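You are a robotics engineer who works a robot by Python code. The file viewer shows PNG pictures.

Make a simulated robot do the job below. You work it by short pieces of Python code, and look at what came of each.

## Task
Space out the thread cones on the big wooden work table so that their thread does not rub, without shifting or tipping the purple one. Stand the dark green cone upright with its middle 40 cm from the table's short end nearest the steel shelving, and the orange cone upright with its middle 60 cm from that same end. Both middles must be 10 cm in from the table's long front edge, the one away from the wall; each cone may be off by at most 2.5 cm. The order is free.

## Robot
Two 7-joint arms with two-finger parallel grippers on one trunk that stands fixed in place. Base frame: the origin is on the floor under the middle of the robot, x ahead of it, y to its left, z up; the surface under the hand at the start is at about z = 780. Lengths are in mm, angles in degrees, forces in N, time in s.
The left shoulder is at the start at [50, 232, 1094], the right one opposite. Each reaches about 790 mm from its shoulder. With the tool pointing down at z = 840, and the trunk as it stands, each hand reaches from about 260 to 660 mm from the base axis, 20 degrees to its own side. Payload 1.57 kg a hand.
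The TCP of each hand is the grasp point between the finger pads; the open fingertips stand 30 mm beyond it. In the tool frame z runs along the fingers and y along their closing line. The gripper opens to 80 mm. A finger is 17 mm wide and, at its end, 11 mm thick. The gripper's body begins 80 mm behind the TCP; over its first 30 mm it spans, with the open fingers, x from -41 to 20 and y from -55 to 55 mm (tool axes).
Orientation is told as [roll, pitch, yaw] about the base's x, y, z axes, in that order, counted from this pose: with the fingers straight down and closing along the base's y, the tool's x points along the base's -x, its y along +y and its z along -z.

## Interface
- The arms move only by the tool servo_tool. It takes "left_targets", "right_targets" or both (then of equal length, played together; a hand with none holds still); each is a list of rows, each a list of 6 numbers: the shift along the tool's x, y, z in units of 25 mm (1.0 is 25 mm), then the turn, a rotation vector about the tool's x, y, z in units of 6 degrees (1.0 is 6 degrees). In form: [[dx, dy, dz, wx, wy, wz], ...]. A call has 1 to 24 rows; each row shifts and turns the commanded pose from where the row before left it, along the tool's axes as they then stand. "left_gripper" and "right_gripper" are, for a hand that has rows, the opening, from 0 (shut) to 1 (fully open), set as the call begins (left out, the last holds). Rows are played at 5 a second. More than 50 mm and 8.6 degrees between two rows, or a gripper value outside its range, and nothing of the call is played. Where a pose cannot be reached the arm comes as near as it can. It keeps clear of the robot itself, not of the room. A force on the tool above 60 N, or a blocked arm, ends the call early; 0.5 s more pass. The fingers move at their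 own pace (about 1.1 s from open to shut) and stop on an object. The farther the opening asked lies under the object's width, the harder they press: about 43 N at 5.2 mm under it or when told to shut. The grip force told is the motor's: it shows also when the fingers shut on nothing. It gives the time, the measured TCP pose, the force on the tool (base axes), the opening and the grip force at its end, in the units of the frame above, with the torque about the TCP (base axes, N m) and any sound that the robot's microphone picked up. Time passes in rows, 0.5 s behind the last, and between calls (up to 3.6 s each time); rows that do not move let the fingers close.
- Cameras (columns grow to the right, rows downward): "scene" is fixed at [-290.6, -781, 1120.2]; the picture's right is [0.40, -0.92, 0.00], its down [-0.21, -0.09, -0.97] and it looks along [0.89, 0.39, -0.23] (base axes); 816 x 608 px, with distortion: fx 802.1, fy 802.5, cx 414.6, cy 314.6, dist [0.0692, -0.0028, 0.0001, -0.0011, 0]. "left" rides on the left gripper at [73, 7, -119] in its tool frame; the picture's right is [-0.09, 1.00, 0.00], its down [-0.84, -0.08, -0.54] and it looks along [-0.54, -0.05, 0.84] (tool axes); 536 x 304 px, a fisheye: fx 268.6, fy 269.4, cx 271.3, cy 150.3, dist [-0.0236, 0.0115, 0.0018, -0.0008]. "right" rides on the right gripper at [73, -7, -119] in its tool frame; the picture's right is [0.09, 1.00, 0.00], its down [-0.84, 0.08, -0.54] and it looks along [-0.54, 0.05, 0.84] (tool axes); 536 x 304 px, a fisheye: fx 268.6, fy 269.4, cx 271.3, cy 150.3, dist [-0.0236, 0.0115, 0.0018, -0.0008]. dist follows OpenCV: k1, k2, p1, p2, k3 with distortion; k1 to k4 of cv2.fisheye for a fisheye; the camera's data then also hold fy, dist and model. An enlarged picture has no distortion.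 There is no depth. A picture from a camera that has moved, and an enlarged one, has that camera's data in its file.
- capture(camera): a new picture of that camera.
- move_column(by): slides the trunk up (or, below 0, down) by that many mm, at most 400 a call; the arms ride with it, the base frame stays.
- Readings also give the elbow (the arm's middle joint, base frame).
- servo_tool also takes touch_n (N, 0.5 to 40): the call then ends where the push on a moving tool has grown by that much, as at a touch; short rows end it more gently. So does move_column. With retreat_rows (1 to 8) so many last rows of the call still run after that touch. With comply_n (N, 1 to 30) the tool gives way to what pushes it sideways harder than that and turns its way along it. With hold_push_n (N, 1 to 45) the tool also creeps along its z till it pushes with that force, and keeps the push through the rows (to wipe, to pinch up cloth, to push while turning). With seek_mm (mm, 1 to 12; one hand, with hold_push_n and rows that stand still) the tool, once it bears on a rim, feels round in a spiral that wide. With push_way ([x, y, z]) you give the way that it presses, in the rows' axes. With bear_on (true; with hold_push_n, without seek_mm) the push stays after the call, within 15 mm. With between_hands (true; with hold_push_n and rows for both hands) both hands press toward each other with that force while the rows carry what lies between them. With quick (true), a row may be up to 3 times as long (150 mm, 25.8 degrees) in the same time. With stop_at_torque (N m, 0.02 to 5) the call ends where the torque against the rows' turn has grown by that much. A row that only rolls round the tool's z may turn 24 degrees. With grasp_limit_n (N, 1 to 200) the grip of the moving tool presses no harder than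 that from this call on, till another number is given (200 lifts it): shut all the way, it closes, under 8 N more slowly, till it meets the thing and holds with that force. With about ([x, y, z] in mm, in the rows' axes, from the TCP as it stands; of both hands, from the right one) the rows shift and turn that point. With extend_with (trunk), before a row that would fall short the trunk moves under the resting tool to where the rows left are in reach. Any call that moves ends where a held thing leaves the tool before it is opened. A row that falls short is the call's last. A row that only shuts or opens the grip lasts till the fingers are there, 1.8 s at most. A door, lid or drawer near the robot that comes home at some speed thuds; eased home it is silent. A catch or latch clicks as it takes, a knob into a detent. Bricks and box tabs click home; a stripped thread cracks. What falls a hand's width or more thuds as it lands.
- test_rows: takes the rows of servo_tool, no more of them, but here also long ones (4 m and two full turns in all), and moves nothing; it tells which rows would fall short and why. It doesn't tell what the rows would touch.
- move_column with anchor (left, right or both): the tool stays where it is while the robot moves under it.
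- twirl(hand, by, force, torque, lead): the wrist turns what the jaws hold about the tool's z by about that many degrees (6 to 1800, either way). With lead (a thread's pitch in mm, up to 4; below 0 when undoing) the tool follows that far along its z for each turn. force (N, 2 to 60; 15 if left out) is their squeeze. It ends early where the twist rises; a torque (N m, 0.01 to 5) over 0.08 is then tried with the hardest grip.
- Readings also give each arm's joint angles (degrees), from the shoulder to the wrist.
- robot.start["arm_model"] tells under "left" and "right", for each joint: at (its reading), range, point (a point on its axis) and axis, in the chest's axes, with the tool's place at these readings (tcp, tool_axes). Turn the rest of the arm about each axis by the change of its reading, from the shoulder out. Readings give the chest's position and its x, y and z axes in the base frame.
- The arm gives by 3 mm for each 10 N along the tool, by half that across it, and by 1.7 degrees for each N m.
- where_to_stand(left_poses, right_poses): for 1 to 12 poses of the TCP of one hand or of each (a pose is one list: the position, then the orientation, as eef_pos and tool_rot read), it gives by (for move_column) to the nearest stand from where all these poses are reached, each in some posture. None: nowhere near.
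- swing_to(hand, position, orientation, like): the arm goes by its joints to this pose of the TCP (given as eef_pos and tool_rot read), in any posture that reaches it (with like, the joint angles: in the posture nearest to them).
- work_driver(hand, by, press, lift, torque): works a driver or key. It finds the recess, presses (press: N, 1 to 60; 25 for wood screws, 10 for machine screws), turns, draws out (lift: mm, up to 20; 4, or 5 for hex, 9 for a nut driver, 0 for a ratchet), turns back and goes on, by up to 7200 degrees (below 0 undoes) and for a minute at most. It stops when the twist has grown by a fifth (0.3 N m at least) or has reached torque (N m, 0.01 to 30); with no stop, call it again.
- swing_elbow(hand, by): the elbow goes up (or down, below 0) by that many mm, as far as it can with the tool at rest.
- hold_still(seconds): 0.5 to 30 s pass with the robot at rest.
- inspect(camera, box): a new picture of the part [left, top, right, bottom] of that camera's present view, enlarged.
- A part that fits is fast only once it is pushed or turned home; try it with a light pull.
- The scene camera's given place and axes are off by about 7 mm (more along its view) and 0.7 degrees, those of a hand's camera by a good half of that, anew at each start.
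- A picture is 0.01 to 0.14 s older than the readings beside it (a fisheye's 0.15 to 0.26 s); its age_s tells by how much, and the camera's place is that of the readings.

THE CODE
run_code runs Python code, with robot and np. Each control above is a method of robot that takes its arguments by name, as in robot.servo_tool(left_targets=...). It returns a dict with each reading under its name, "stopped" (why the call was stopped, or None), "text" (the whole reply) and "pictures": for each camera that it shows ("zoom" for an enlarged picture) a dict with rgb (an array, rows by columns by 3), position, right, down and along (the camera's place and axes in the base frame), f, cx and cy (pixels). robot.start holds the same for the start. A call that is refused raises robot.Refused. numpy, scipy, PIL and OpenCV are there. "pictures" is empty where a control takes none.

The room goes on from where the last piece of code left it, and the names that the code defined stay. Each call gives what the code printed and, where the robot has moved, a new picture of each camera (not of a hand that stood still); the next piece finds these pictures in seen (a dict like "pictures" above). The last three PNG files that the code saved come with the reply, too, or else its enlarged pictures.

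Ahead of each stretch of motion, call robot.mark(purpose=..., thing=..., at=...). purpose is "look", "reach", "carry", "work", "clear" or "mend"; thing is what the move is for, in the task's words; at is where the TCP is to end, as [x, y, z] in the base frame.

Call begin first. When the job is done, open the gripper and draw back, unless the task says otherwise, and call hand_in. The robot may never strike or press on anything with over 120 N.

Request:
begin()

```text
The code runs in /workdir/runs/start0.
clock: 0.0
left_eef_pos: [475.2, -6.6, 1085.2]
left_tool_rot: [0.0, 0.1, 0.2]
left_ft_force: [-0.5, -1.1, -0.7]
left_wrist_torque: [-0.01, 0.0, 0.0]
left_gripper_width: 80.0
left_grip_force: 0.2
left_joint angles: [104.3, -0.8, -68.8, 57.7, 91.5, -115.2, 61.5]
left_elbow: [332.4, 208.2, 1171.8]
right_eef_pos: [397.9, -434.5, 1014.5]
right_tool_rot: [0.0, -0.1, 0.0]
right_ft_force: [0.3, -0.1, 0.3]
right_wrist_torque: [0.01, 0.03, 0.0]
right_gripper_width: 80.0
right_grip_force: 0.1
right_joint angles: [-19.8, 118.9, 21.6, 94.5, 116.9, -87.3, 14.3]
right_elbow: [119.5, -486.6, 1224.2]
trunk travel left (down, up): [-263.0, 180.0]
chest position: [-0.5, 0.4, 1094.4]
chest axes: [[1.0, 0.0002, 0.0], [-0.0002, 1.0, 0.0], [0.0, 0.0, 1.0]]
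at 0 s; pictures: scene, right, left
```

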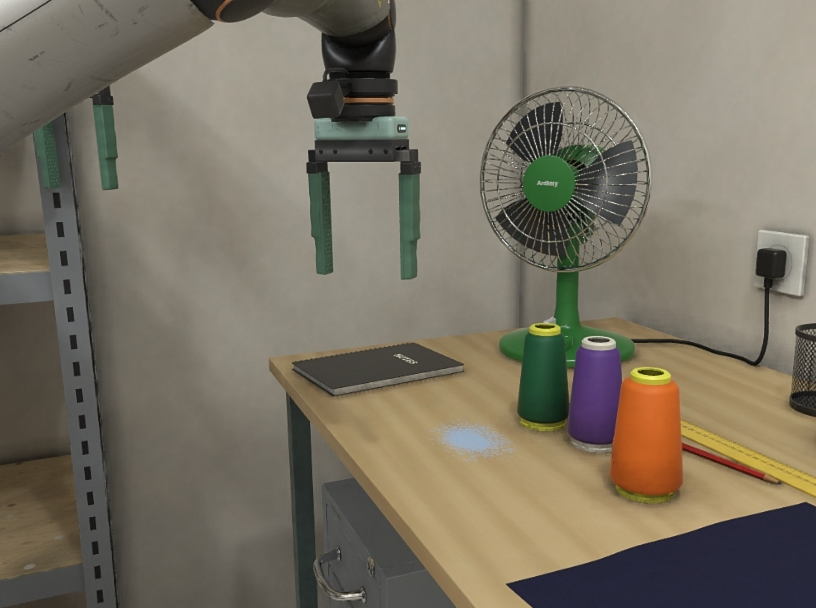

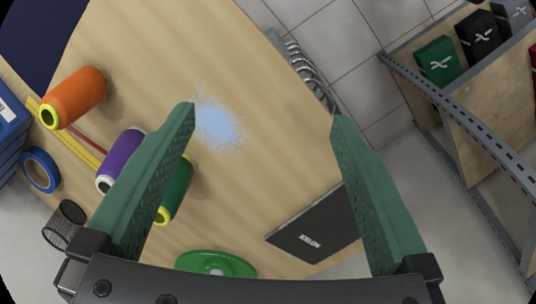

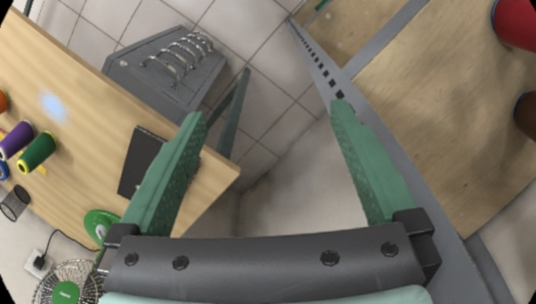

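```python
import cv2, json
from PIL import Image
S=robot.start
print(S.keys())
for k,p in S['pictures'].items():
    print(k,{a:(b if a!='rgb' else b.shape) for a,b in p.items()})
print(S['arm_model'])
z1=robot.inspect(camera='scene',box=[490,300,730,520])
z2=robot.inspect(camera='scene',box=[250,300,490,480])
z3=robot.inspect(camera='scene',box=[380,460,580,608])
for z in (z1,z2,z3):
    p=z['pictures']['zoom']; print({a:(b if a!='rgb' else b.shape) for a,b in p.items()})
```

```text
dict_keys(['stopped', 'text', 'clock', 'left_eef_pos', 'left_tool_rot', 'left_ft_force', 'left_wrist_torque', 'left_gripper_width', 'left_grip_force', 'left_joint angles', 'left_elbow', 'right_eef_pos', 'right_tool_rot', 'right_ft_force', 'right_wrist_torque', 'right_gripper_width', 'right_grip_force', 'right_joint angles', 'right_elbow', 'trunk travel left (down, up)', 'chest position', 'chest axes', 'pictures', 'arm_model'])
scene {'position': array([-290.6, -781. , 1120.2]), 'right': array([ 0.3997, -0.9166,  0.    ]), 'down': array([-0.2089, -0.0911, -0.9737]), 'along': array([ 0.8925,  0.3892, -0.2279]), 'f': 802.1, 'cx': 414.6, 'cy': 314.6, 'fy': 802.5, 'dist': array([ 0.0692, -0.0028,  0.0001, -0.0011,  0.    ]), 'model': 'radial', 'age_s': 0.022, 'rgb': (608, 816, 3)}
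right {'position': array([ 326.1, -439.7, 1133.1]), 'right': array([-9.120e-02,  9.958e-01, -1.000e-04]), 'down': array([0.8365, 0.0767, 0.5426]), 'along': array([ 0.5404,  0.0493, -0.84  ]), 'f': 268.6, 'cx': 271.3, 'cy': 150.3, 'fy': 269.4, 'dist': array([-0.0236,  0.0115,  0.0018, -0.0008]), 'model': 'fisheye', 'age_s': 0.178, 'rgb': (304, 536, 3)}
left {'position': array([4.014e+02, 2.000e-01, 1.204e+03]), 'right': array([ 9.040e-02,  9.959e-01, -1.000e-04]), 'down': array([ 0.8366, -0.0758,  0.5425]), 'along': array([ 0.5403, -0.0491, -0.8401]), 'f': 268.6, 'cx': 271.3, 'cy': 150.3, 'fy': 269.4, 'dist': array([-0.0236,  0.0115,  0.0018, -0.0008]), 'model': 'fisheye', 'age_s': 0.253, 'rgb': (304, 536, 3)}
{'left': {'at': [104.28, -0.76, -68.82, 57.68, 91.47, -115.17, 61.54], 'range': [[-66.0, 170.0], [-23.0, 147.0], [-147.0, 147.0], [2.0, 144.0], [-164.0, 164.0], [-115.0, 115.0], [-172.0, 172.0]], 'point': [[50.0, 167.7, 0.0], [50.0, 232.1, 0.0], [135.6, 230.9, 21.8], [333.3, 209.5, 79.6], [390.3, 146.8, 118.8], [474.1, -7.3, 201.3], [474.1, -7.3, 146.3]], 'axis': [[0.0, -1.0, 0.0], [-0.2467, 0.0, 0.9691], [-0.969, 0.0132, -0.2467], [0.2254, -0.3613, -0.9048], [-0.4326, 0.795, -0.4253], [-0.8784, -0.4778, 0.0002], [0.0002, 0.0001, 1.0]], 'slides': [False, False, False, False, False, False, False], 'tcp': [474.0, -7.3, -8.7], 'tool_axes': [[-1.0, -0.0014, 0.0002], [-0.0014, 1.0, -0.0001], [-0.0002, -0.0001, -1.0]]}, 'right': {'at': [-19.75, 118.91, 21.62, 94.51, 116.94, -87.34, 14.26], 'range': [[-66.0, 170.0], [-23.0, 147.0], [-147.0, 147.0], [2.0, 144.0], [-164.0, 164.0], [-115.0, 115.0], [-172.0, 172.0]], 'point': [[50.0, -167.7, 0.0], [50.0, -232.1, 0.0], [64.4, -309.4, 40.2], [117.8, -486.3, 133.8], [210.9, -481.0, 138.6], [398.5, -433.3, 129.6], [398.5, -433.3,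 74.6]], 'axis': [[0.0, -1.0, 0.0], [-0.9411, 0.0, 0.338], [0.1634, -0.8754, 0.455], [-0.0718, 0.4494, 0.8904], [0.9681, 0.2464, -0.0464], [0.2467, -0.9691, 0.0003], [0.0002, -0.0002, -1.0]], 'slides': [False, False, False, False, False, False, False], 'tcp': [398.5, -433.3, -80.4], 'tool_axes': [[-1.0, -0.0004, -0.0002], [-0.0004, 1.0, -0.0002], [0.0002, -0.0002, -1.0]]}}
{'position': array([-290.6, -781. , 1120.2]), 'right': array([ 0.3997, -0.9166,  0.    ]), 'down': array([-0.2089, -0.0911, -0.9737]), 'along': array([ 0.8925,  0.3892, -0.2279]), 'f': 2220.0, 'cx': -128.6, 'cy': 40.2, 'age_s': 0.022, 'rgb': (606, 816, 3)}
{'position': array([-290.6, -781. , 1120.2]), 'right': array([ 0.3997, -0.9166,  0.    ]), 'down': array([-0.2089, -0.0911, -0.9737]), 'along': array([ 0.8925,  0.3892, -0.2279]), 'f': 2708.6, 'cx': 557.4, 'cy': 49.1, 'age_s': 0.022, 'rgb': (606, 816, 3)}
{'position': array([-290.6, -781. , 1120.2]), 'right': array([ 0.3997, -0.9166,  0.    ]), 'down': array([-0.2089, -0.0911, -0.9737]), 'along': array([ 0.8925,  0.3892, -0.2279]), 'f': 3286.3, 'cx': 141.0, 'cy': -588.8, 'age_s': 0.022, 'rgb': (606, 816, 3)}
at 0 s; pictures: 002_zoom.png, 003_zoom.png, 004_zoom.png
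```

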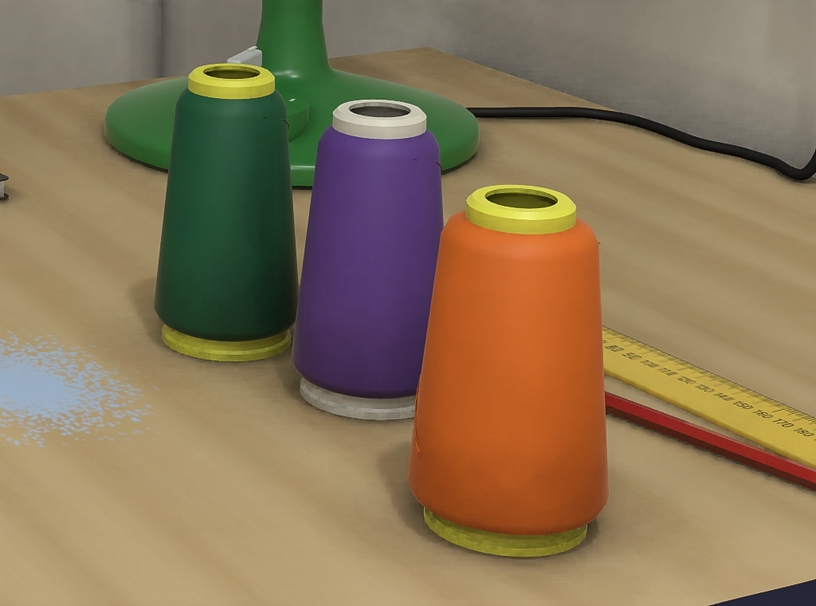

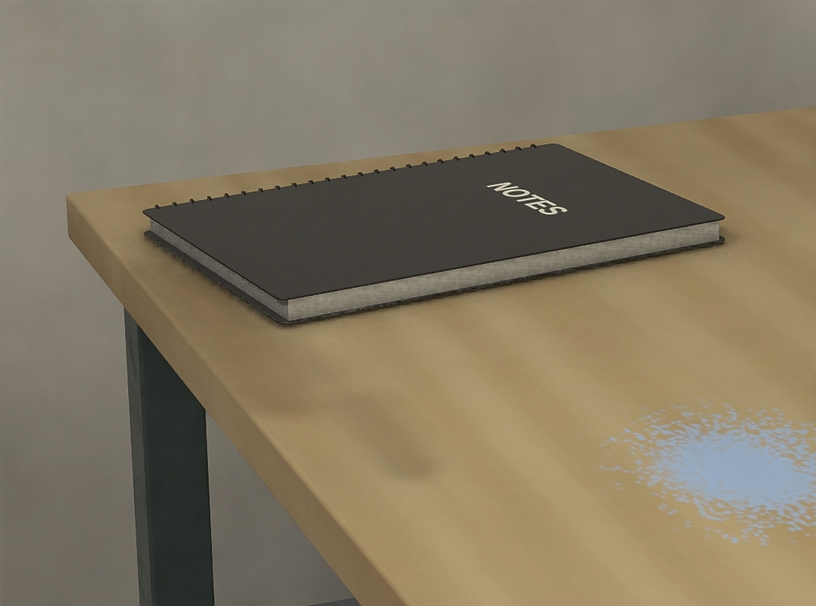

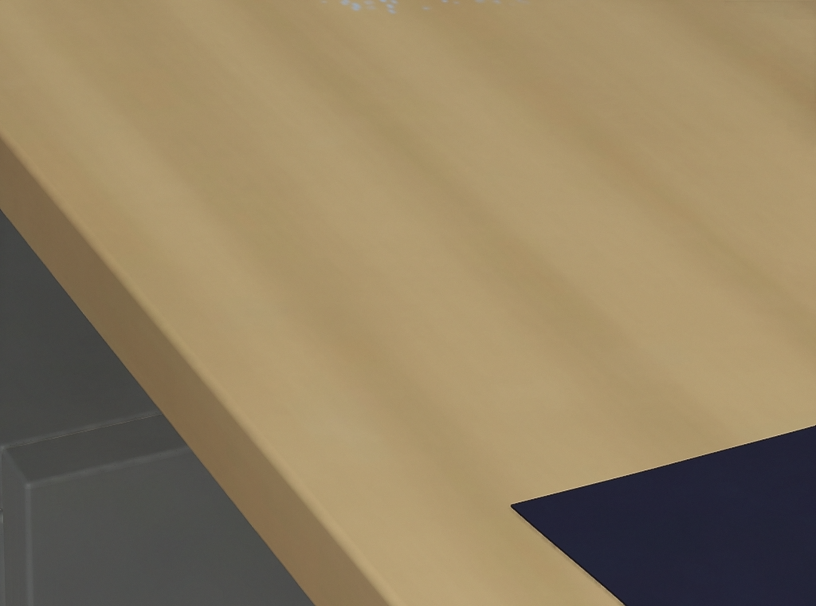

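```python
def ray(p,u,v):
    if p.get('model')=='fisheye':
        K=np.array([[p['f'],0,p['cx']],[0,p['fy'],p['cy']],[0,0,1.]])
        xd=(u-p['cx'])/p['f']; yd=(v-p['cy'])/p['fy']
        td=np.hypot(xd,yd); t=td; k=p['dist']
        for _ in range(30):
            t=td/(1+k[0]*t**2+k[1]*t**4+k[2]*t**6+k[3]*t**8)
        c=np.array([np.sin(t)*xd/td,np.sin(t)*yd/td,np.cos(t)])
    elif p.get('model')=='radial':
        K=np.array([[p['f'],0,p['cx']],[0,p['fy'],p['cy']],[0,0,1.]])
        x,y=cv2.undistortPoints(np.array([[[u,v]]],float),K,np.array(p['dist'])).ravel()
        c=np.array([x,y,1.])
    else:
        c=np.array([(u-p['cx'])/p['f'],(v-p['cy'])/p['f'],1.])
    d=c[0]*np.array(p['right'])+c[1]*np.array(p['down'])+c[2]*np.array(p['along'])
    return np.array(p['position'],float),d/np.linalg.norm(d)
def onz(p,u,v,z=780):
    o,d=ray(p,u,v); return o+d*(z-o[2])/d[2]
def proj(p,X):
    X=np.array(X,float)-p['position']
    c=np.array([X@p['right'],X@p['down'],X@p['along']])
    if p.get('model')=='fisheye':
        r=np.hypot(c[0],c[1]); t=np.arctan2(r,c[2]); k=p['dist']
        td=t*(1+k[0]*t**2+k[1]*t**4+k[2]*t**6+k[3]*t**8)
        return np.array([p['cx']+p['f']*td*c[0]/r,p['cy']+p['fy']*td*c[1]/r])
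    if p.get('model')=='radial':
        K=np.array([[p['f'],0,p['cx']],[0,p['fy'],p['cy']],[0,0,1.]])
        return cv2.projectPoints(c[None],np.zeros(3),np.zeros(3),K,np.array(p['dist']))[0].ravel()
    return np.array([p['cx']+p['f']*c[0]/c[2],p['cy']+p['f']*c[1]/c[2]])
def tri(*rays):
    A=np.zeros((3,3));b=np.zeros(3)
    for o,d in rays:
        M=np.eye(3)-np.outer(d,d);A+=M;b+=M@o
    X=np.linalg.solve(A,b)
    return X,[float(np.linalg.norm(np.cross(X-o,d))) for o,d in rays]
Z1,Z2,Z3=[z['pictures']['zoom'] for z in (z1,z2,z3)]
np.set_printoptions(precision=1,suppress=True)
print('corner',onz(Z2,67,195),'short',onz(Z2,815,107),'far corner',onz(Z1,426,47))
print('front',onz(Z3,0,134),onz(Z3,394,604))
for n,(u,v) in dict(g=(226,341),p=(361,400),o=(506,527)).items(): print(n,onz(Z1,u,v))
R1=robot.inspect(camera='right',box=[20,50,220,240])['pictures']['zoom']
R2=robot.inspect(camera='right',box=[200,0,400,150])['pictures']['zoom']
L1=robot.inspect(camera='left',box=[100,90,280,250])['pictures']['zoom']
```

```text
corner [ 691.  -113.3  780. ] short [ 976.1 -370.5  780. ] far corner [1170.7 -545.3  780. ]
front [ 347.7 -466.6  780. ] [ 205.3 -613.9  780. ]
g [ 586.8 -563.1  780. ]
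p [ 544.5 -629.   780. ]
o [ 450.  -698.4  780. ]
at 0 s; pictures: 005_zoom.png, 006_zoom.png, 007_zoom.png
```

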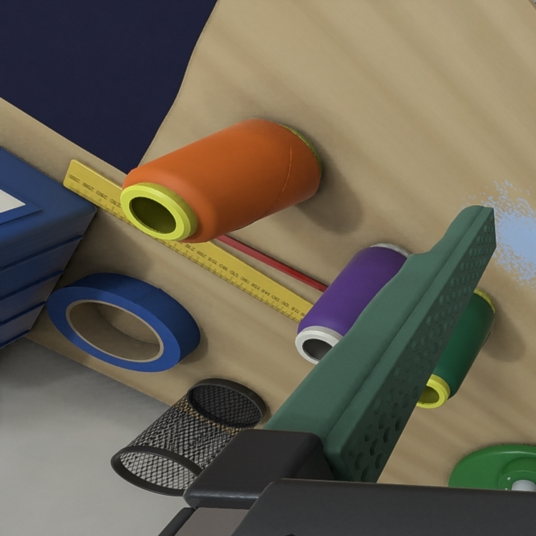

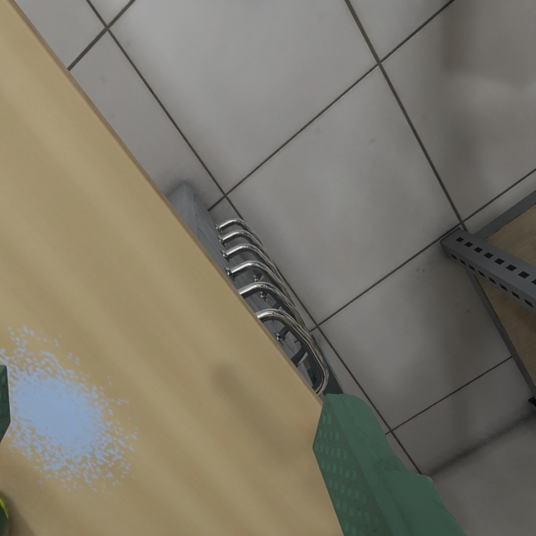

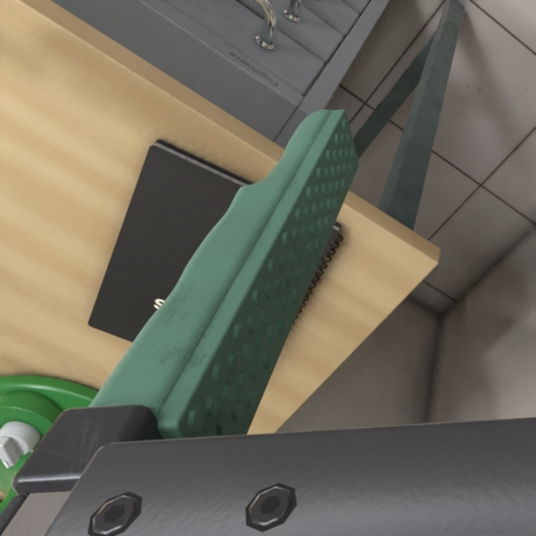

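```python
L2=robot.inspect(camera='left',box=[0,80,100,190])['pictures']['zoom']
R3=robot.inspect(camera='right',box=[250,170,380,290])['pictures']['zoom']
L3=robot.inspect(camera='left',box=[0,0,170,130])['pictures']['zoom']
print(tri(ray(Z2,67,195),ray(L1,438,263)), onz(L1,438,263))
print(tri(ray(Z2,280,300),ray(L1,153,146)))
print(tri(ray(Z2,724,217),ray(L1,89,324)))
print('orange top',tri(ray(Z1,521,198),ray(R1,154,213)))
print('purple top',tri(ray(Z1,380,109),ray(R1,318,349)))
print('green top',tri(ray(Z1,231,71),ray(R1,427,394)))
print('front R',onz(R2,0,8),onz(R2,318,412))
print('front L',onz(L1,25,0),onz(L1,275,160),'short',onz(L1,275,432))
```

```text
(array([728.5, -91.7, 770.2]), [4.098000236180952, 4.098000236180888]) [725.2 -92.4 780. ]
(array([ 593.5, -279.3,  784.7]), [2.8967634934848356, 2.8967634934847233])
(array([ 757.1, -402.7,  787.5]), [1.3815668354233817, 1.3815668354234993])
orange top (array([ 445.2, -699.1,  904.7]), [4.89081734712434, 4.890817347124366])
purple top (array([ 545.5, -633.7,  904.6]), [5.937396031981615, 5.937396031981692])
green top (array([ 590.5, -563.7,  901.8]), [5.562316927561758, 5.562316927561665])
front R [ 300.9 -528.3  780. ] [ 496.1 -333.5  780. ]
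front L [ 487.4 -326.2  780. ] [ 617.7 -199.   780. ] short [ 924.3 -290.   780. ]
at 0 s; pictures: 008_zoom.png, 009_zoom.png, 010_zoom.png
```

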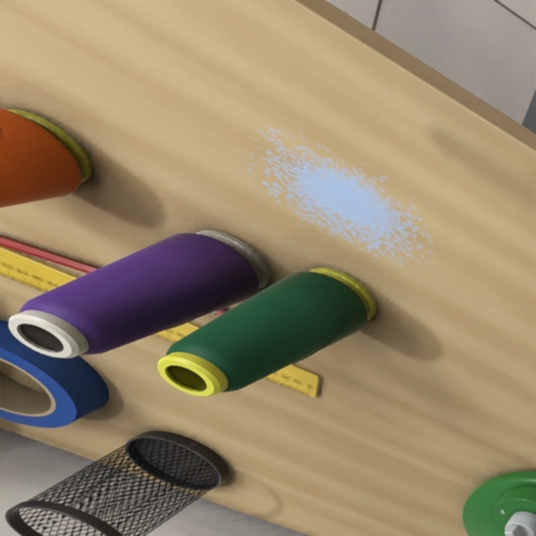

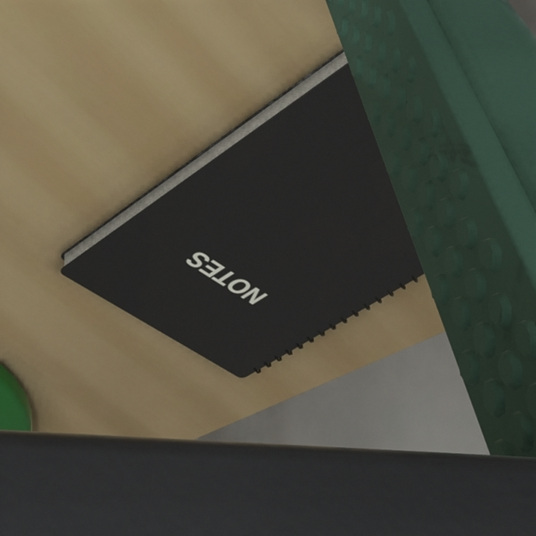

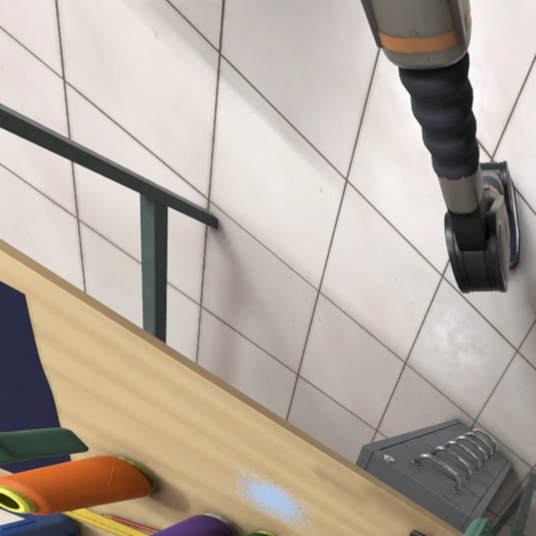

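```python
F1=robot.inspect(camera='scene',box=[290,180,450,300])['pictures']['zoom']
F2=robot.inspect(camera='scene',box=[10,100,150,205])['pictures']['zoom']
F3=robot.inspect(camera='scene',box=[260,0,500,180])['pictures']['zoom']
for s in (1,-1):
    print(proj(F1,np.array(S['right_eef_pos'])+[0,s*45.5,-30]),proj(F2,np.array(S['left_eef_pos'])+[0,s*45.5,-30]))
```

```text
[205.2 438.2] [278.8 445.1]
[629.2 471.1] [600.7 456.2]
at 0 s; pictures: 011_zoom.png, 012_zoom.png, 013_zoom.png
```

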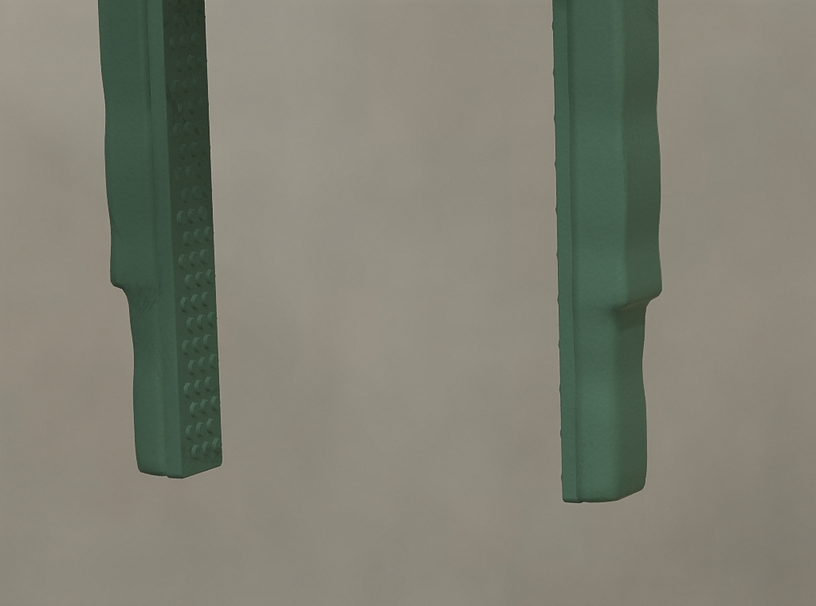

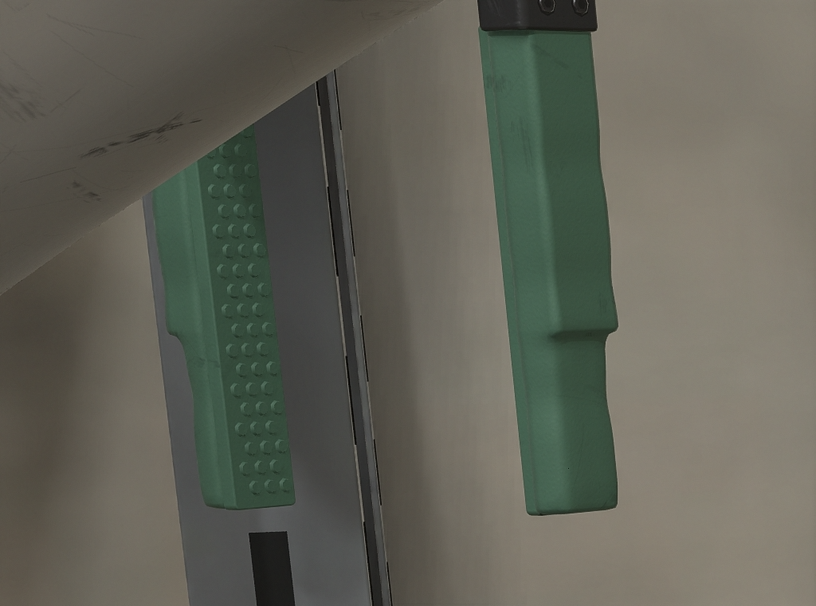

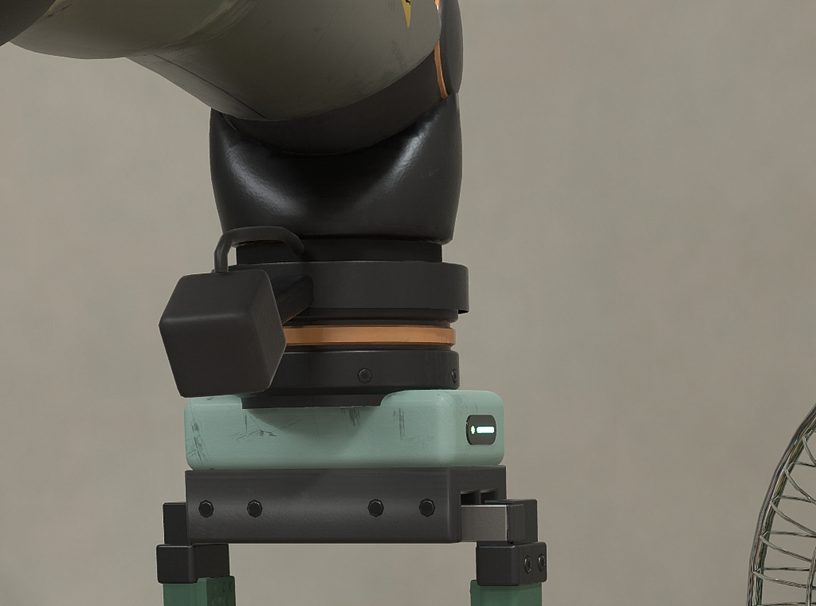

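```python
from scipy.optimize import least_squares
from scipy.spatial.transform import Rotation as Rot
def corr(p,c):
    A=np.array([p['right'],p['down'],p['along']]).T
    A2=A@Rot.from_rotvec(np.radians(c[3:6])).as_matrix()
    q=dict(p); q['right'],q['down'],q['along']=A2.T; q['position']=np.array(p['position'])+A@c[:3]
    return q
pts0=dict(nA=[593,-279,790],nB=[757,-402,790],nC=[860,-300,790],ot=[445,-699,904],pt=[545,-633,904],gt=[590,-563,902],cl=[240,-630,781])
obs=[('nA','s',Z2,280,300),('nA','l',L1,153,146),('nB','s',Z2,724,217),('nB','l',L1,89,324),('nB','r',R3,62,271),
('nC','s',Z2,556,143),('nC','r',R3,243,378),('ot','s',Z1,521,198),('ot','r',R1,154,213),('ot','l',L3,8,500),
('pt','s',Z1,380,109),('pt','r',R1,318,349),('pt','l',L2,42,336),('gt','s',Z1,231,71),('gt','l',L2,187,377),('gt','r',R1,427,394),
('cl','s',Z3,511,505),('cl','l',L3,24,293),('C','s',Z2,67,195),('C','l',L1,438,263)]
rp=np.array(S['right_eef_pos']);lp=np.array(S['left_eef_pos'])
known=[(rp+[-8.5,40,-30],F1,183,478),(rp+[8.5,40,-30],F1,222,465),(rp+[-8.5,-40,-30],F1,563,501),(lp+[-8.5,40,-30],F2,237,509),(lp+[8.5,40,-30],F2,296,504),(lp+[-8.5,-40,-30],F2,528,514)]
front=[('s',Z3,0,134),('s',Z3,394,604),('r',R2,0,8),('r',R2,318,412),('l',L1,25,0),('l',L1,275,160),('l',L3,0,250),('l',L2,300,0),('l',L2,535,160)]
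short=[('s',Z2,815,107),('s',Z1,426,47),('l',L1,275,432),('r',R3,196,439),('r',R3,443,332)]
names=list(pts0)
def unpack(x):
    cams=dict(s=x[0:6],r=x[6:12],l=x[12:18]); C=x[18:21]; a=np.radians(x[21])
    P={n:x[22+3*i:25+3*i] for i,n in enumerate(names)}; P['C']=C
    u=np.array([-np.cos(a),-np.sin(a),0]); w=np.array([np.sin(a),-np.cos(a),0])
    return cams,C,u,w,P
def res(x):
    cams,C,u,w,P=unpack(x); r=[]
    r+=list(cams['s']/[4,4,7,.4,.4,.4])
    for k in 'rl': r+=list(cams[k]/[2.5,2.5,3.5,.27,.27,.27])
    r.append((C[2]-780)/5)
    sig=lambda k,p:(0.0007 if k=='s' else 0.002)*p['f']
    for n,k,p,a,b in obs: r+=list((proj(corr(p,cams[k]),P[n])-[a,b])/sig(k,p))
    for X,p,a,b in known: r+=list((proj(corr(p,cams['s']),X)-[a,b])/(0.002*p['f']))
    for k,p,a,b in front: r.append((onz(corr(p,cams[k]),a,b,C[2])-C)@w/1.5)
    for k,p,a,b in short: r.append((onz(corr(p,cams[k]),a,b,C[2])-C)@u/2.5)
    r.append((P['cl'][2]-C[2]-1)/1); r.append((P['nA'][2]-P['nB'][2])/.5); r.append((P['nC'][2]-P['nB'][2])/.5)
    return np.array(r)
x0=np.r_[np.zeros(18),725,-92,780,45,np.concatenate([pts0[n] for n in names])]
sol=least_squares(res,x0); cams,C,u,w,P=unpack(sol.x)
np.set_printoptions(precision=2,suppress=True)
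print(cams,C,sol.x[21],P,sol.fun)
sd=np.sqrt(np.diag(np.linalg.inv(sol.jac.T@sol.jac)));print(sd)
Z1c=corr(Z1,cams['s'])
for n,(a,b) in dict(g=(226,341),p=(361,400),o=(506,527)).items(): print(n,onz(Z1c,a,b,C[2]))
for n in names: print(n,(P[n]-C)@u,(P[n]-C)@w)
TG=C+400*u+100*w;TO=C+600*u+100*w;print(TG,TO)
```

```text
{'s': array([ 2.92,  0.25, -1.44,  0.35,  0.09,  0.93]), 'r': array([ 2.29, -0.96,  5.72,  0.2 ,  0.31,  0.08]), 'l': array([-0.4 , -0.5 , -4.68,  0.13, -0.46, -0.09])} [722.39 -97.28 781.65] 45.13102296924652 {'nA': array([ 588.71, -283.35,  793.52]), 'nB': array([ 752.45, -407.52,  793.72]), 'nC': array([ 841.14, -291.37,  793.74]), 'ot': array([ 449.43, -699.45,  900.16]), 'pt': array([ 550.48, -633.76,  900.4 ]), 'gt': array([ 591.57, -563.23,  900.64]), 'cl': array([ 242.64, -624.55,  783.68]), 'C': array([722.39, -97.28, 781.65])} [ 0.73  0.06 -0.21  0.88  0.23  2.32  0.91 -0.38  1.63  0.74  1.16  0.28
 -0.16 -0.2  -1.34  0.5  -1.72 -0.33  0.33  0.12 -0.79 -0.   -0.41  0.05
  0.29  0.47 -0.13 -0.31 -0.08 -0.14  0.19 -0.15  0.17  0.2   0.29  0.3
  0.75 -0.32 -0.72  0.61  0.14  1.04  0.02 -0.62  0.11 -1.36 -0.25  0.94
  0.22 -2.   -0.27 -0.02  0.33  0.1   0.1   0.23 -0.51 -0.09  0.3   0.14
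  0.01  0.55 -0.13 -0.53  0.06 -0.    0.13  0.25  0.08 -0.79  0.17 -0.7
 -0.5   1.4   1.7  -2.22 -0.76 -0.48 -2.02  4.4   0.16 -0.4   0.1   0.41
 -0.68  1.03 -0.41  0.04]
[2.2  1.42 3.69 0.08 0.15 0.09 1.6  1.78 1.68 0.16 0.19 0.18 2.06 1.92
 2.31 0.17 0.2  0.14 3.13 2.09 1.63 0.16 2.26 1.54 1.44 2.98 1.75 1.46
 3.89 2.11 1.53 2.22 1.88 1.25 2.28 1.79 1.2  2.28 1.67 1.16 2.14 1.59
 1.56]
g [ 591.73 -564.38  781.65]
p [ 546.21 -630.86  781.65]
o [ 448.84 -700.06  781.65]
nA 226.1835859319194 36.528829854814774
nB 198.6696945101974 240.16893714537252
nC 53.775960763940425 221.0854336513799
ot 619.3478058143274 231.3640688673136
pt 501.4990075298337 256.6396574046798
gt 422.521217666655 236.00470066660748
cl 712.1483486322583 31.9706650948631
[ 511.07 -451.32  781.65] [ 369.97 -593.06  781.65]
at 0 s; pictures: none, as the robot has not moved
```

```python
sol=least_squares(res,sol.x,loss='soft_l1'); cams,C,u,w,P=unpack(sol.x)
print(cams,C,sol.x[21],{k:P[k] for k in('gt','pt','ot')})
TG=C+400*u+100*w;TO=C+600*u+100*w;print(TG,TO)
R0=np.diag([-1.,1,-1])
def Rof(rpy): return Rot.from_euler('xyz',rpy,degrees=True).as_matrix()@R0
def Rpt(phi,t): return Rof([0,-t,phi])
print(Rpt(15,35))
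def boxpts(x,y,z,s=3):
    g=[np.linspace(a,b,max(2,int(abs(b-a)/s)+1)) for a,b in (x,y,z)]
    return np.array(np.meshgrid(*g)).reshape(3,-1).T
def handpts(op):
    h=op/2;L=[]
    for s in(1,-1):
        L+=[boxpts((-8.5,8.5),(s*h,s*(h+11)),(-3,30)),boxpts((-9,9),(s*h,s*(h+16)),(-80,-3))]
    L+=[boxpts((-41,20),(-55,55),(-110,-80),5),boxpts((55,100),(-25,11),(-150,-108),5),boxpts((-40,40),(-40,40),(-230,-110),8)]
    return np.vstack(L)
def conedist(Q,c,rb,rt):
    r=np.hypot(Q[:,0]-c[0],Q[:,1]-c[1]); zs=np.arange(781,902,2.)
    rs=np.interp(zs,[781,797,885,893,901],[rb,rb,rt,18,18])
    return np.min(np.hypot(np.maximum(r[:,None]-rs,0),Q[:,2][:,None]-zs))
G=P['gt'][:2].copy();PU=P['pt'][:2].copy();O=P['ot'][:2].copy()
H=handpts(72)
for t in (25,30,35,40,45):
  for phi in (-30,-10,0,10,20,30):
    R=Rpt(phi,t);T=np.r_[G,871];Q=H@R.T+T
    wr=T-210*R[:,2]
    print(t,phi,'wrist %.0f'%np.linalg.norm(wr-[50,-232,1094]),'purple %.1f orange %.1f'%(conedist(Q,PU,30.5,23.3),conedist(Q,O,33.5,25.5)))
```

```text
{'s': array([ 2.61,  0.22, -1.61,  0.34,  0.11,  0.97]), 'r': array([ 2.74, -0.93,  6.85,  0.16,  0.25,  0.04]), 'l': array([-0.04, -0.39, -3.87,  0.09, -0.48, -0.08])} [722.86 -96.87 781.14] 45.09236942343498 {'gt': array([ 592.21, -563.47,  900.2 ]), 'pt': array([ 551.15, -633.56,  899.93]), 'ot': array([ 450.13, -699.29,  899.65])}
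[ 511.3  -450.77  781.14] [ 370.1  -592.42  781.14]
[[-0.79 -0.26  0.55]
 [-0.21  0.97  0.15]
 [-0.57  0.   -0.82]]
25 -30 wrist 548 purple 5.0 orange 115.7
25 -10 wrist 555 purple 3.7 orange 108.6
25 0 wrist 563 purple 6.6 orange 95.1
25 10 wrist 573 purple 11.3 orange 74.9
25 20 wrist 585 purple 18.7 orange 57.5
25 30 wrist 599 purple 26.0 orange 48.2
30 -30 wrist 532 purple 5.0 orange 115.0
30 -10 wrist 541 purple 2.7 orange 104.0
30 0 wrist 550 purple 4.4 orange 90.3
30 10 wrist 563 purple 7.8 orange 68.4
30 20 wrist 577 purple 14.6 orange 50.7
30 30 wrist 594 purple 21.6 orange 38.8
35 -30 wrist 518 purple 5.0 orange 114.2
35 -10 wrist 528 purple 2.0 orange 99.6
35 0 wrist 539 purple 2.2 orange 87.0
35 10 wrist 553 purple 4.2 orange 63.2
35 20 wrist 571 purple 10.3 orange 43.0
35 30 wrist 590 purple 16.9 orange 29.3
40 -30 wrist 504 purple 5.0 orange 113.5
40 -10 wrist 516 purple 1.7 orange 95.6
40 0 wrist 529 purple 0.8 orange 85.4
40 10 wrist 545 purple 1.0 orange 60.4
40 20 wrist 565 purple 5.9 orange 37.2
40 30 wrist 586 purple 12.1 orange 19.4
45 -30 wrist 493 purple 5.0 orange 112.7
45 -10 wrist 506 purple 1.3 orange 91.9
45 0 wrist 520 purple 0.3 orange 84.1
45 10 wrist 538 purple 0.2 orange 58.7
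45 20 wrist 560 purple 1.4 orange 32.1
45 30 wrist 584 purple 7.0 orange 9.5
at 0 s; pictures: none, as the robot has not moved
```

```python
H=handpts(68)
for zc,off in ((872,10),(876,12)):
 print('zc',zc,'off',off)
 for t in (20,25,30,35):
  for phi in (-90,-80,-70,-60,-31,0,10,15,20,25):
    R=Rpt(phi,t);T=np.r_[G,zc]-off*R[:,2];Q=H@R.T+T
    wr=T-210*R[:,2]; d=np.linalg.norm(wr-[50,-232,1094])
    if d<576: print(t,phi,'wrist %.0f'%d,'purple %.1f orange %.1f self %.1f'%(conedist(Q,PU,30.5,23.3),conedist(Q,O,33.5,25.5),conedist(Q,G,30.1,22.9)))
```

```text
zc 872 off 10
20 -60 wrist 571 purple 10.3 orange 120.7 self 8.3
20 -31 wrist 560 purple 8.0 orange 118.6 self 8.3
20 0 wrist 573 purple 9.8 orange 104.6 self 8.3
25 -70 wrist 566 purple 14.2 orange 120.4 self 8.3
25 -60 wrist 556 purple 9.5 orange 120.6 self 8.3
25 -31 wrist 543 purple 8.0 orange 117.9 self 8.3
25 0 wrist 559 purple 8.3 orange 99.5 self 8.3
25 10 wrist 570 purple 12.4 orange 77.8 self 8.3
25 15 wrist 576 purple 15.5 orange 68.4 self 8.3
30 -80 wrist 570 purple 19.7 orange 121.5 self 8.4
30 -70 wrist 555 purple 13.2 orange 120.0 self 8.4
30 -60 wrist 542 purple 8.9 orange 120.5 self 8.4
30 -31 wrist 526 purple 8.1 orange 117.3 self 8.4
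30 0 wrist 546 purple 6.1 orange 93.9 self 8.4
30 10 wrist 559 purple 9.0 orange 71.8 self 8.4
30 15 wrist 566 purple 11.8 orange 61.0 self 8.4
30 20 wrist 574 purple 15.1 orange 51.5 self 8.4
35 -80 wrist 562 purple 18.8 orange 121.0 self 8.6
35 -70 wrist 544 purple 12.4 orange 119.7 self 8.6
35 -60 wrist 530 purple 8.3 orange 120.4 self 8.6
35 -31 wrist 511 purple 8.2 orange 116.7 self 8.6
35 0 wrist 534 purple 4.2 orange 89.5 self 8.6
35 10 wrist 549 purple 5.6 orange 65.3 self 8.6
35 15 wrist 558 purple 7.8 orange 54.4 self 8.6
35 20 wrist 567 purple 10.9 orange 45.0 self 8.6
zc 876 off 12
20 -60 wrist 570 purple 11.3 orange 121.4 self 8.8
20 -31 wrist 560 purple 9.9 orange 118.9 self 8.8
20 0 wrist 572 purple 10.9 orange 107.4 self 8.8
25 -70 wrist 565 purple 15.4 orange 121.3 self 8.7
25 -60 wrist 555 purple 10.6 orange 121.3 self 8.7
25 -31 wrist 542 purple 9.9 orange 118.4 self 8.7
25 0 wrist 558 purple 9.6 orange 101.7 self 8.7
25 10 wrist 569 purple 14.0 orange 80.5 self 8.7
25 15 wrist 575 purple 17.2 orange 71.4 self 8.7
30 -80 wrist 569 purple 21.1 orange 122.6 self 8.8
30 -70 wrist 554 purple 14.6 orange 121.0 self 8.8
30 -60 wrist 541 purple 10.0 orange 121.2 self 8.8
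30 -31 wrist 525 purple 9.9 orange 117.7 self 8.8
30 0 wrist 544 purple 7.4 orange 96.5 self 8.8
30 10 wrist 558 purple 10.8 orange 73.7 self 8.8
30 15 wrist 565 purple 13.7 orange 63.1 self 8.8
30 20 wrist 574 purple 17.2 orange 53.9 self 8.8
35 -80 wrist 561 purple 20.3 orange 122.2 self 8.9
35 -70 wrist 543 purple 13.8 orange 120.7 self 8.9
35 -60 wrist 528 purple 9.5 orange 121.2 self 8.9
35 -31 wrist 509 purple 9.9 orange 117.1 self 8.9
35 0 wrist 532 purple 5.4 orange 91.4 self 8.9
35 10 wrist 548 purple 7.6 orange 67.6 self 8.9
35 15 wrist 557 purple 10.1 orange 57.0 self 8.9
35 20 wrist 566 purple 13.2 orange 46.3 self 8.9
at 0 s; pictures: none, as the robot has not moved
```

```python
from scipy.spatial.transform import Slerp
from scipy.interpolate import CubicSpline, PchipInterpolator
last=S
def cur(): return np.array(last['right_eef_pos'],float),Rof(last['right_tool_rot'])
def torows(p0,Rm,poses):
    rows=[]
    for p,R in poses:
        rows.append(list(Rm.T@(p-p0)/25)+list(np.degrees(Rot.from_matrix(Rm.T@R).as_rotvec())/6))
        p0,Rm=p,R
    return [[float(a) for a in r] for r in rows]
def ease(n,k=0.7):
    s=np.arange(1,n+1)/n; return (1-k)*s+k*(3*s**2-2*s**3)
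def line(p0,Ra,p1,Rb,n,k=0.7):
    sl=Slerp([0,1],Rot.from_matrix([Ra,Rb]))
    return [(p0+(p1-p0)*s,sl(min(s,1)).as_matrix()) for s in ease(n,k)]
def bez(ctrl,Ra,Rb,n,k=0.7,r0=0,r1=1):
    sl=Slerp([0,1],Rot.from_matrix([Ra,Rb]));out=[]
    def B(s):
        c=[np.array(a,float) for a in ctrl]
        while len(c)>1: c=[a*(1-s)+b*s for a,b in zip(c,c[1:])]
        return c[0]
    ss=np.linspace(0,1,200);Q=np.array([B(s) for s in ss]);L=np.r_[0,np.cumsum(np.linalg.norm(np.diff(Q,axis=0),axis=1))];L/=L[-1]
    for s in ease(n,k):
        out.append((B(np.interp(s,L,ss)),sl(np.clip((s-r0)/(r1-r0),0,1)).as_matrix()))
    return out
def show(r):
    print({k:r[k] for k in r if k.startswith('right') or k in('stopped','clock','chest position')})
    for l in r['text'].split('\n'):
        if not l.startswith(('left','right','chest','clock','trunk')): print(l)
def go(poses,**kw):
    global last
    p,R=cur(); last=robot.servo_tool(right_targets=torows(p,R,poses),**kw); show(last); return last
Rg=Rpt(-78,35); Pg=np.r_[G,872]-10*Rg[:,2]; Pg0=Pg-70*Rg[:,2]
p,R=cur()
path=line(p,R,Pg0,Rg,15)+line(Pg0,Rg,Pg,Rg,4)
rows=torows(p,R,path);print(np.array(rows))
print(robot.test_rows(right_targets=rows)['text'])
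print('fan',onz(corr(Z1,cams['s']),292,135,790),'blot',onz(corr(Z2,cams['s']),745,472,781),Pg0,Pg)
zb=robot.inspect(camera='scene',box=[410,395,540,485])
```

```text
[[-0.21 -0.1   0.09  0.11 -0.14  0.36]
 [-0.34 -0.14  0.15  0.18 -0.22  0.57]
 [-0.44 -0.15  0.2   0.23 -0.29  0.74]
 [-0.53 -0.13  0.26  0.28 -0.34  0.88]
 [-0.6  -0.08  0.32  0.31 -0.38  0.99]
 [-0.64 -0.01  0.37  0.34 -0.41  1.07]
 [-0.64  0.08  0.42  0.35 -0.43  1.11]
 [-0.62  0.17  0.45  0.36 -0.44  1.13]
 [-0.56  0.25  0.46  0.35 -0.43  1.11]
 [-0.49  0.32  0.45  0.34 -0.41  1.07]
 [-0.4   0.36  0.43  0.31 -0.38  0.99]
 [-0.3   0.36  0.38  0.28 -0.34  0.88]
 [-0.21  0.34  0.32  0.23 -0.29  0.74]
 [-0.14  0.28  0.24  0.18 -0.22  0.57]
 [-0.07  0.18  0.15  0.11 -0.14  0.36]
 [-0.   -0.    0.52  0.    0.    0.  ]
 [ 0.    0.    0.88  0.    0.    0.  ]
 [ 0.    0.    0.88  0.    0.    0.  ]
 [-0.   -0.    0.52  0.    0.    0.  ]]
right hand would fall short: row 17, 18, 19 (row 17: joint 1, 2 at its end (1 is at the shoulder); short by 12.0 mm and 0.0 degrees; another posture of the arm reaches the last pose; with extend_with the robot looks for a place from which the rows are in reach)
fan [ 897.94 -523.2   790.  ] blot [ 512.46 -501.34  781.  ] [ 582.67 -518.59  937.53] [ 591.02 -557.86  880.19]
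at 0 s; pictures: scene, 015_zoom.png
```

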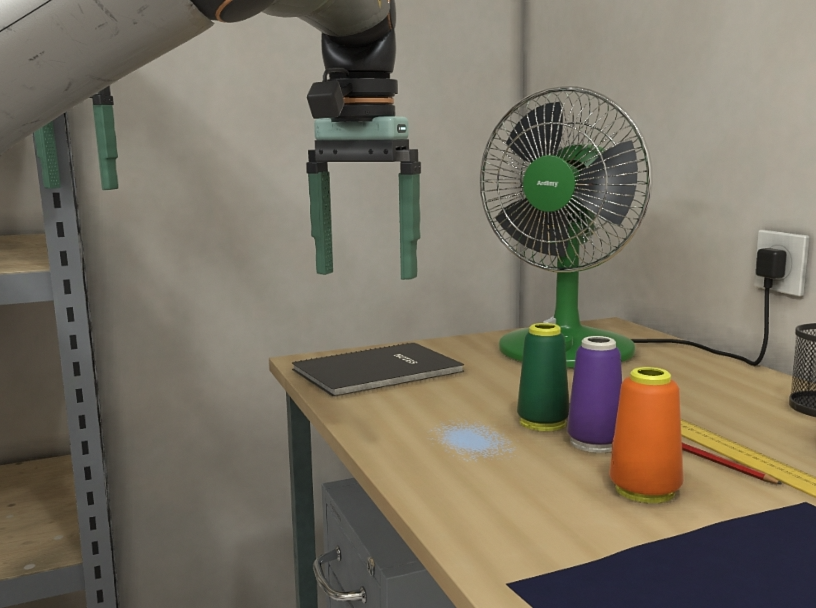

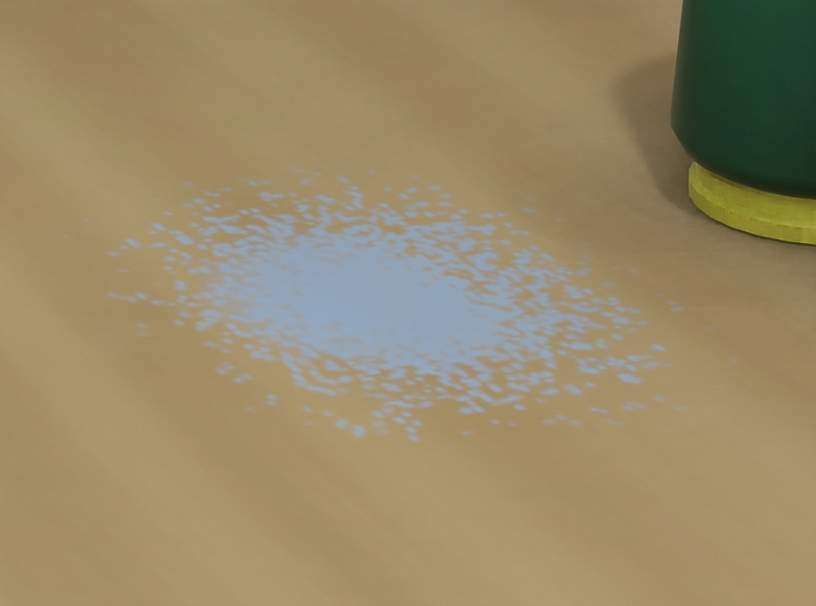

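```python
H=handpts(68)
for phi,t in [(-78,40),(-78,45),(-75,45),(-75,50),(-70,35),(-70,40),(-70,45),(-60,35),(-31,30),(10,25),(10,30),(15,30)]:
    Rg=Rpt(phi,t); Pg=np.r_[G,874]-10*Rg[:,2]; Pg0=Pg-70*Rg[:,2]
    path=line(p,R,Pg0,Rg,17)+line(Pg0,Rg,Pg,Rg,4)
    Q=H@Rg.T+Pg
    print(phi,t,'clear %.1f'%conedist(Q,PU,30.5,23.3),robot.test_rows(right_targets=torows(p,R,path))['text'][:200])
print(robot.where_to_stand(right_poses=[[591,-557.9,880,0,-35,-78]])['text'])
sp=S['pictures']
for k,uv in [('scene',(50,250)),('scene',(80,250)),('right',(530,175)),('right',(530,205)),('left',(430,170)),('left',(470,240))]:
    o,d=ray(corr(sp[k],cams[k[0]]),*uv); print(k,o,np.degrees(np.arctan2(d[1],d[0])))
print('post foot',onz(corr(sp['right'],cams['r']),380,55,0),onz(corr(sp['left'],cams['l']),289,17,0))
```

```text
-78 40 clear 16.7 right hand would fall short: row 19, 20, 21 (row 19: joint 1, 2 at its end (1 is at the shoulder); short by 12.0 mm and 0.0 degrees; another posture of the arm reaches the last pose; with extend_with 
-78 45 clear 16.1 right hand would fall short: row 19, 20, 21 (row 19: joint 1, 2 at its end (1 is at the shoulder); short by 21.0 mm and 0.0 degrees; another posture of the arm reaches the last pose; with extend_with 
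-75 45 clear 14.2 right hand would fall short: row 20, 21 (row 20: joint 1, 2 at its end (1 is at the shoulder); short by 23.0 mm and 0.0 degrees; another posture of the arm reaches the last pose; with extend_with the 
-75 50 clear 13.7 right hand would fall short: row 19, 20, 21 (row 19: joint 1, 2 at its end (1 is at the shoulder); short by 10.0 mm and 0.0 degrees; another posture of the arm reaches the last pose; with extend_with 
-70 35 clear 12.5 right hand would fall short: row 21 (row 21: joint 1, 2 at its end (1 is at the shoulder); short by 14.0 mm and 0.0 degrees; another posture of the arm reaches the last pose; with extend_with the robo
-70 40 clear 11.9 right hand would fall short: row 21 (row 21: joint 1, 2 at its end (1 is at the shoulder); short by 12.0 mm and 0.0 degrees; another posture of the arm reaches the last pose; with extend_with the robo
-70 45 clear 11.3 right hand would fall short: row 21 (row 21: joint 1, 2 at its end (1 is at the shoulder); short by 12.0 mm and 0.0 degrees; another posture of the arm reaches the last pose; with extend_with the robo
-60 35 clear 8.5 every row is in reach
-31 30 clear 8.5 every row is in reach
10 25 clear 13.2 right hand would fall short: row 20, 21 (row 20: joint 1, 5 at its end (1 is at the shoulder); short by 12.0 mm and 0.0 degrees; another posture of the arm reaches the last pose; with extend_with the 
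10 30 clear 9.9 right hand would fall short: row 21 (row 21: joint 1, 5 at its end (1 is at the shoulder); short by 10.0 mm and 0.0 degrees; another posture of the arm reaches the last pose; with extend_with the robo
15 30 clear 12.7 right hand would fall short: row 20, 21 (row 20: joint 1, 5 at its end (1 is at the shoulder); short by 12.0 mm and 0.0 degrees; another posture of the arm reaches the last pose; with extend_with the 
by: None
scene [-291.04 -784.03 1120.35] 47.60938246931529
scene [-291.04 -784.03 1120.35] 45.8651331588156
right [ 328.77 -436.71 1126.84] 71.37022574657813
right [ 328.77 -436.71 1126.84] 67.20391207694271
left [ 398.98    0.38 1207.04] 42.30512665481747
left [ 398.98    0.38 1207.04] 41.477830856625395
post foot [504.77  69.78   0.  ] [494.09  59.22   0.  ]
at 0 s; pictures: scene
```

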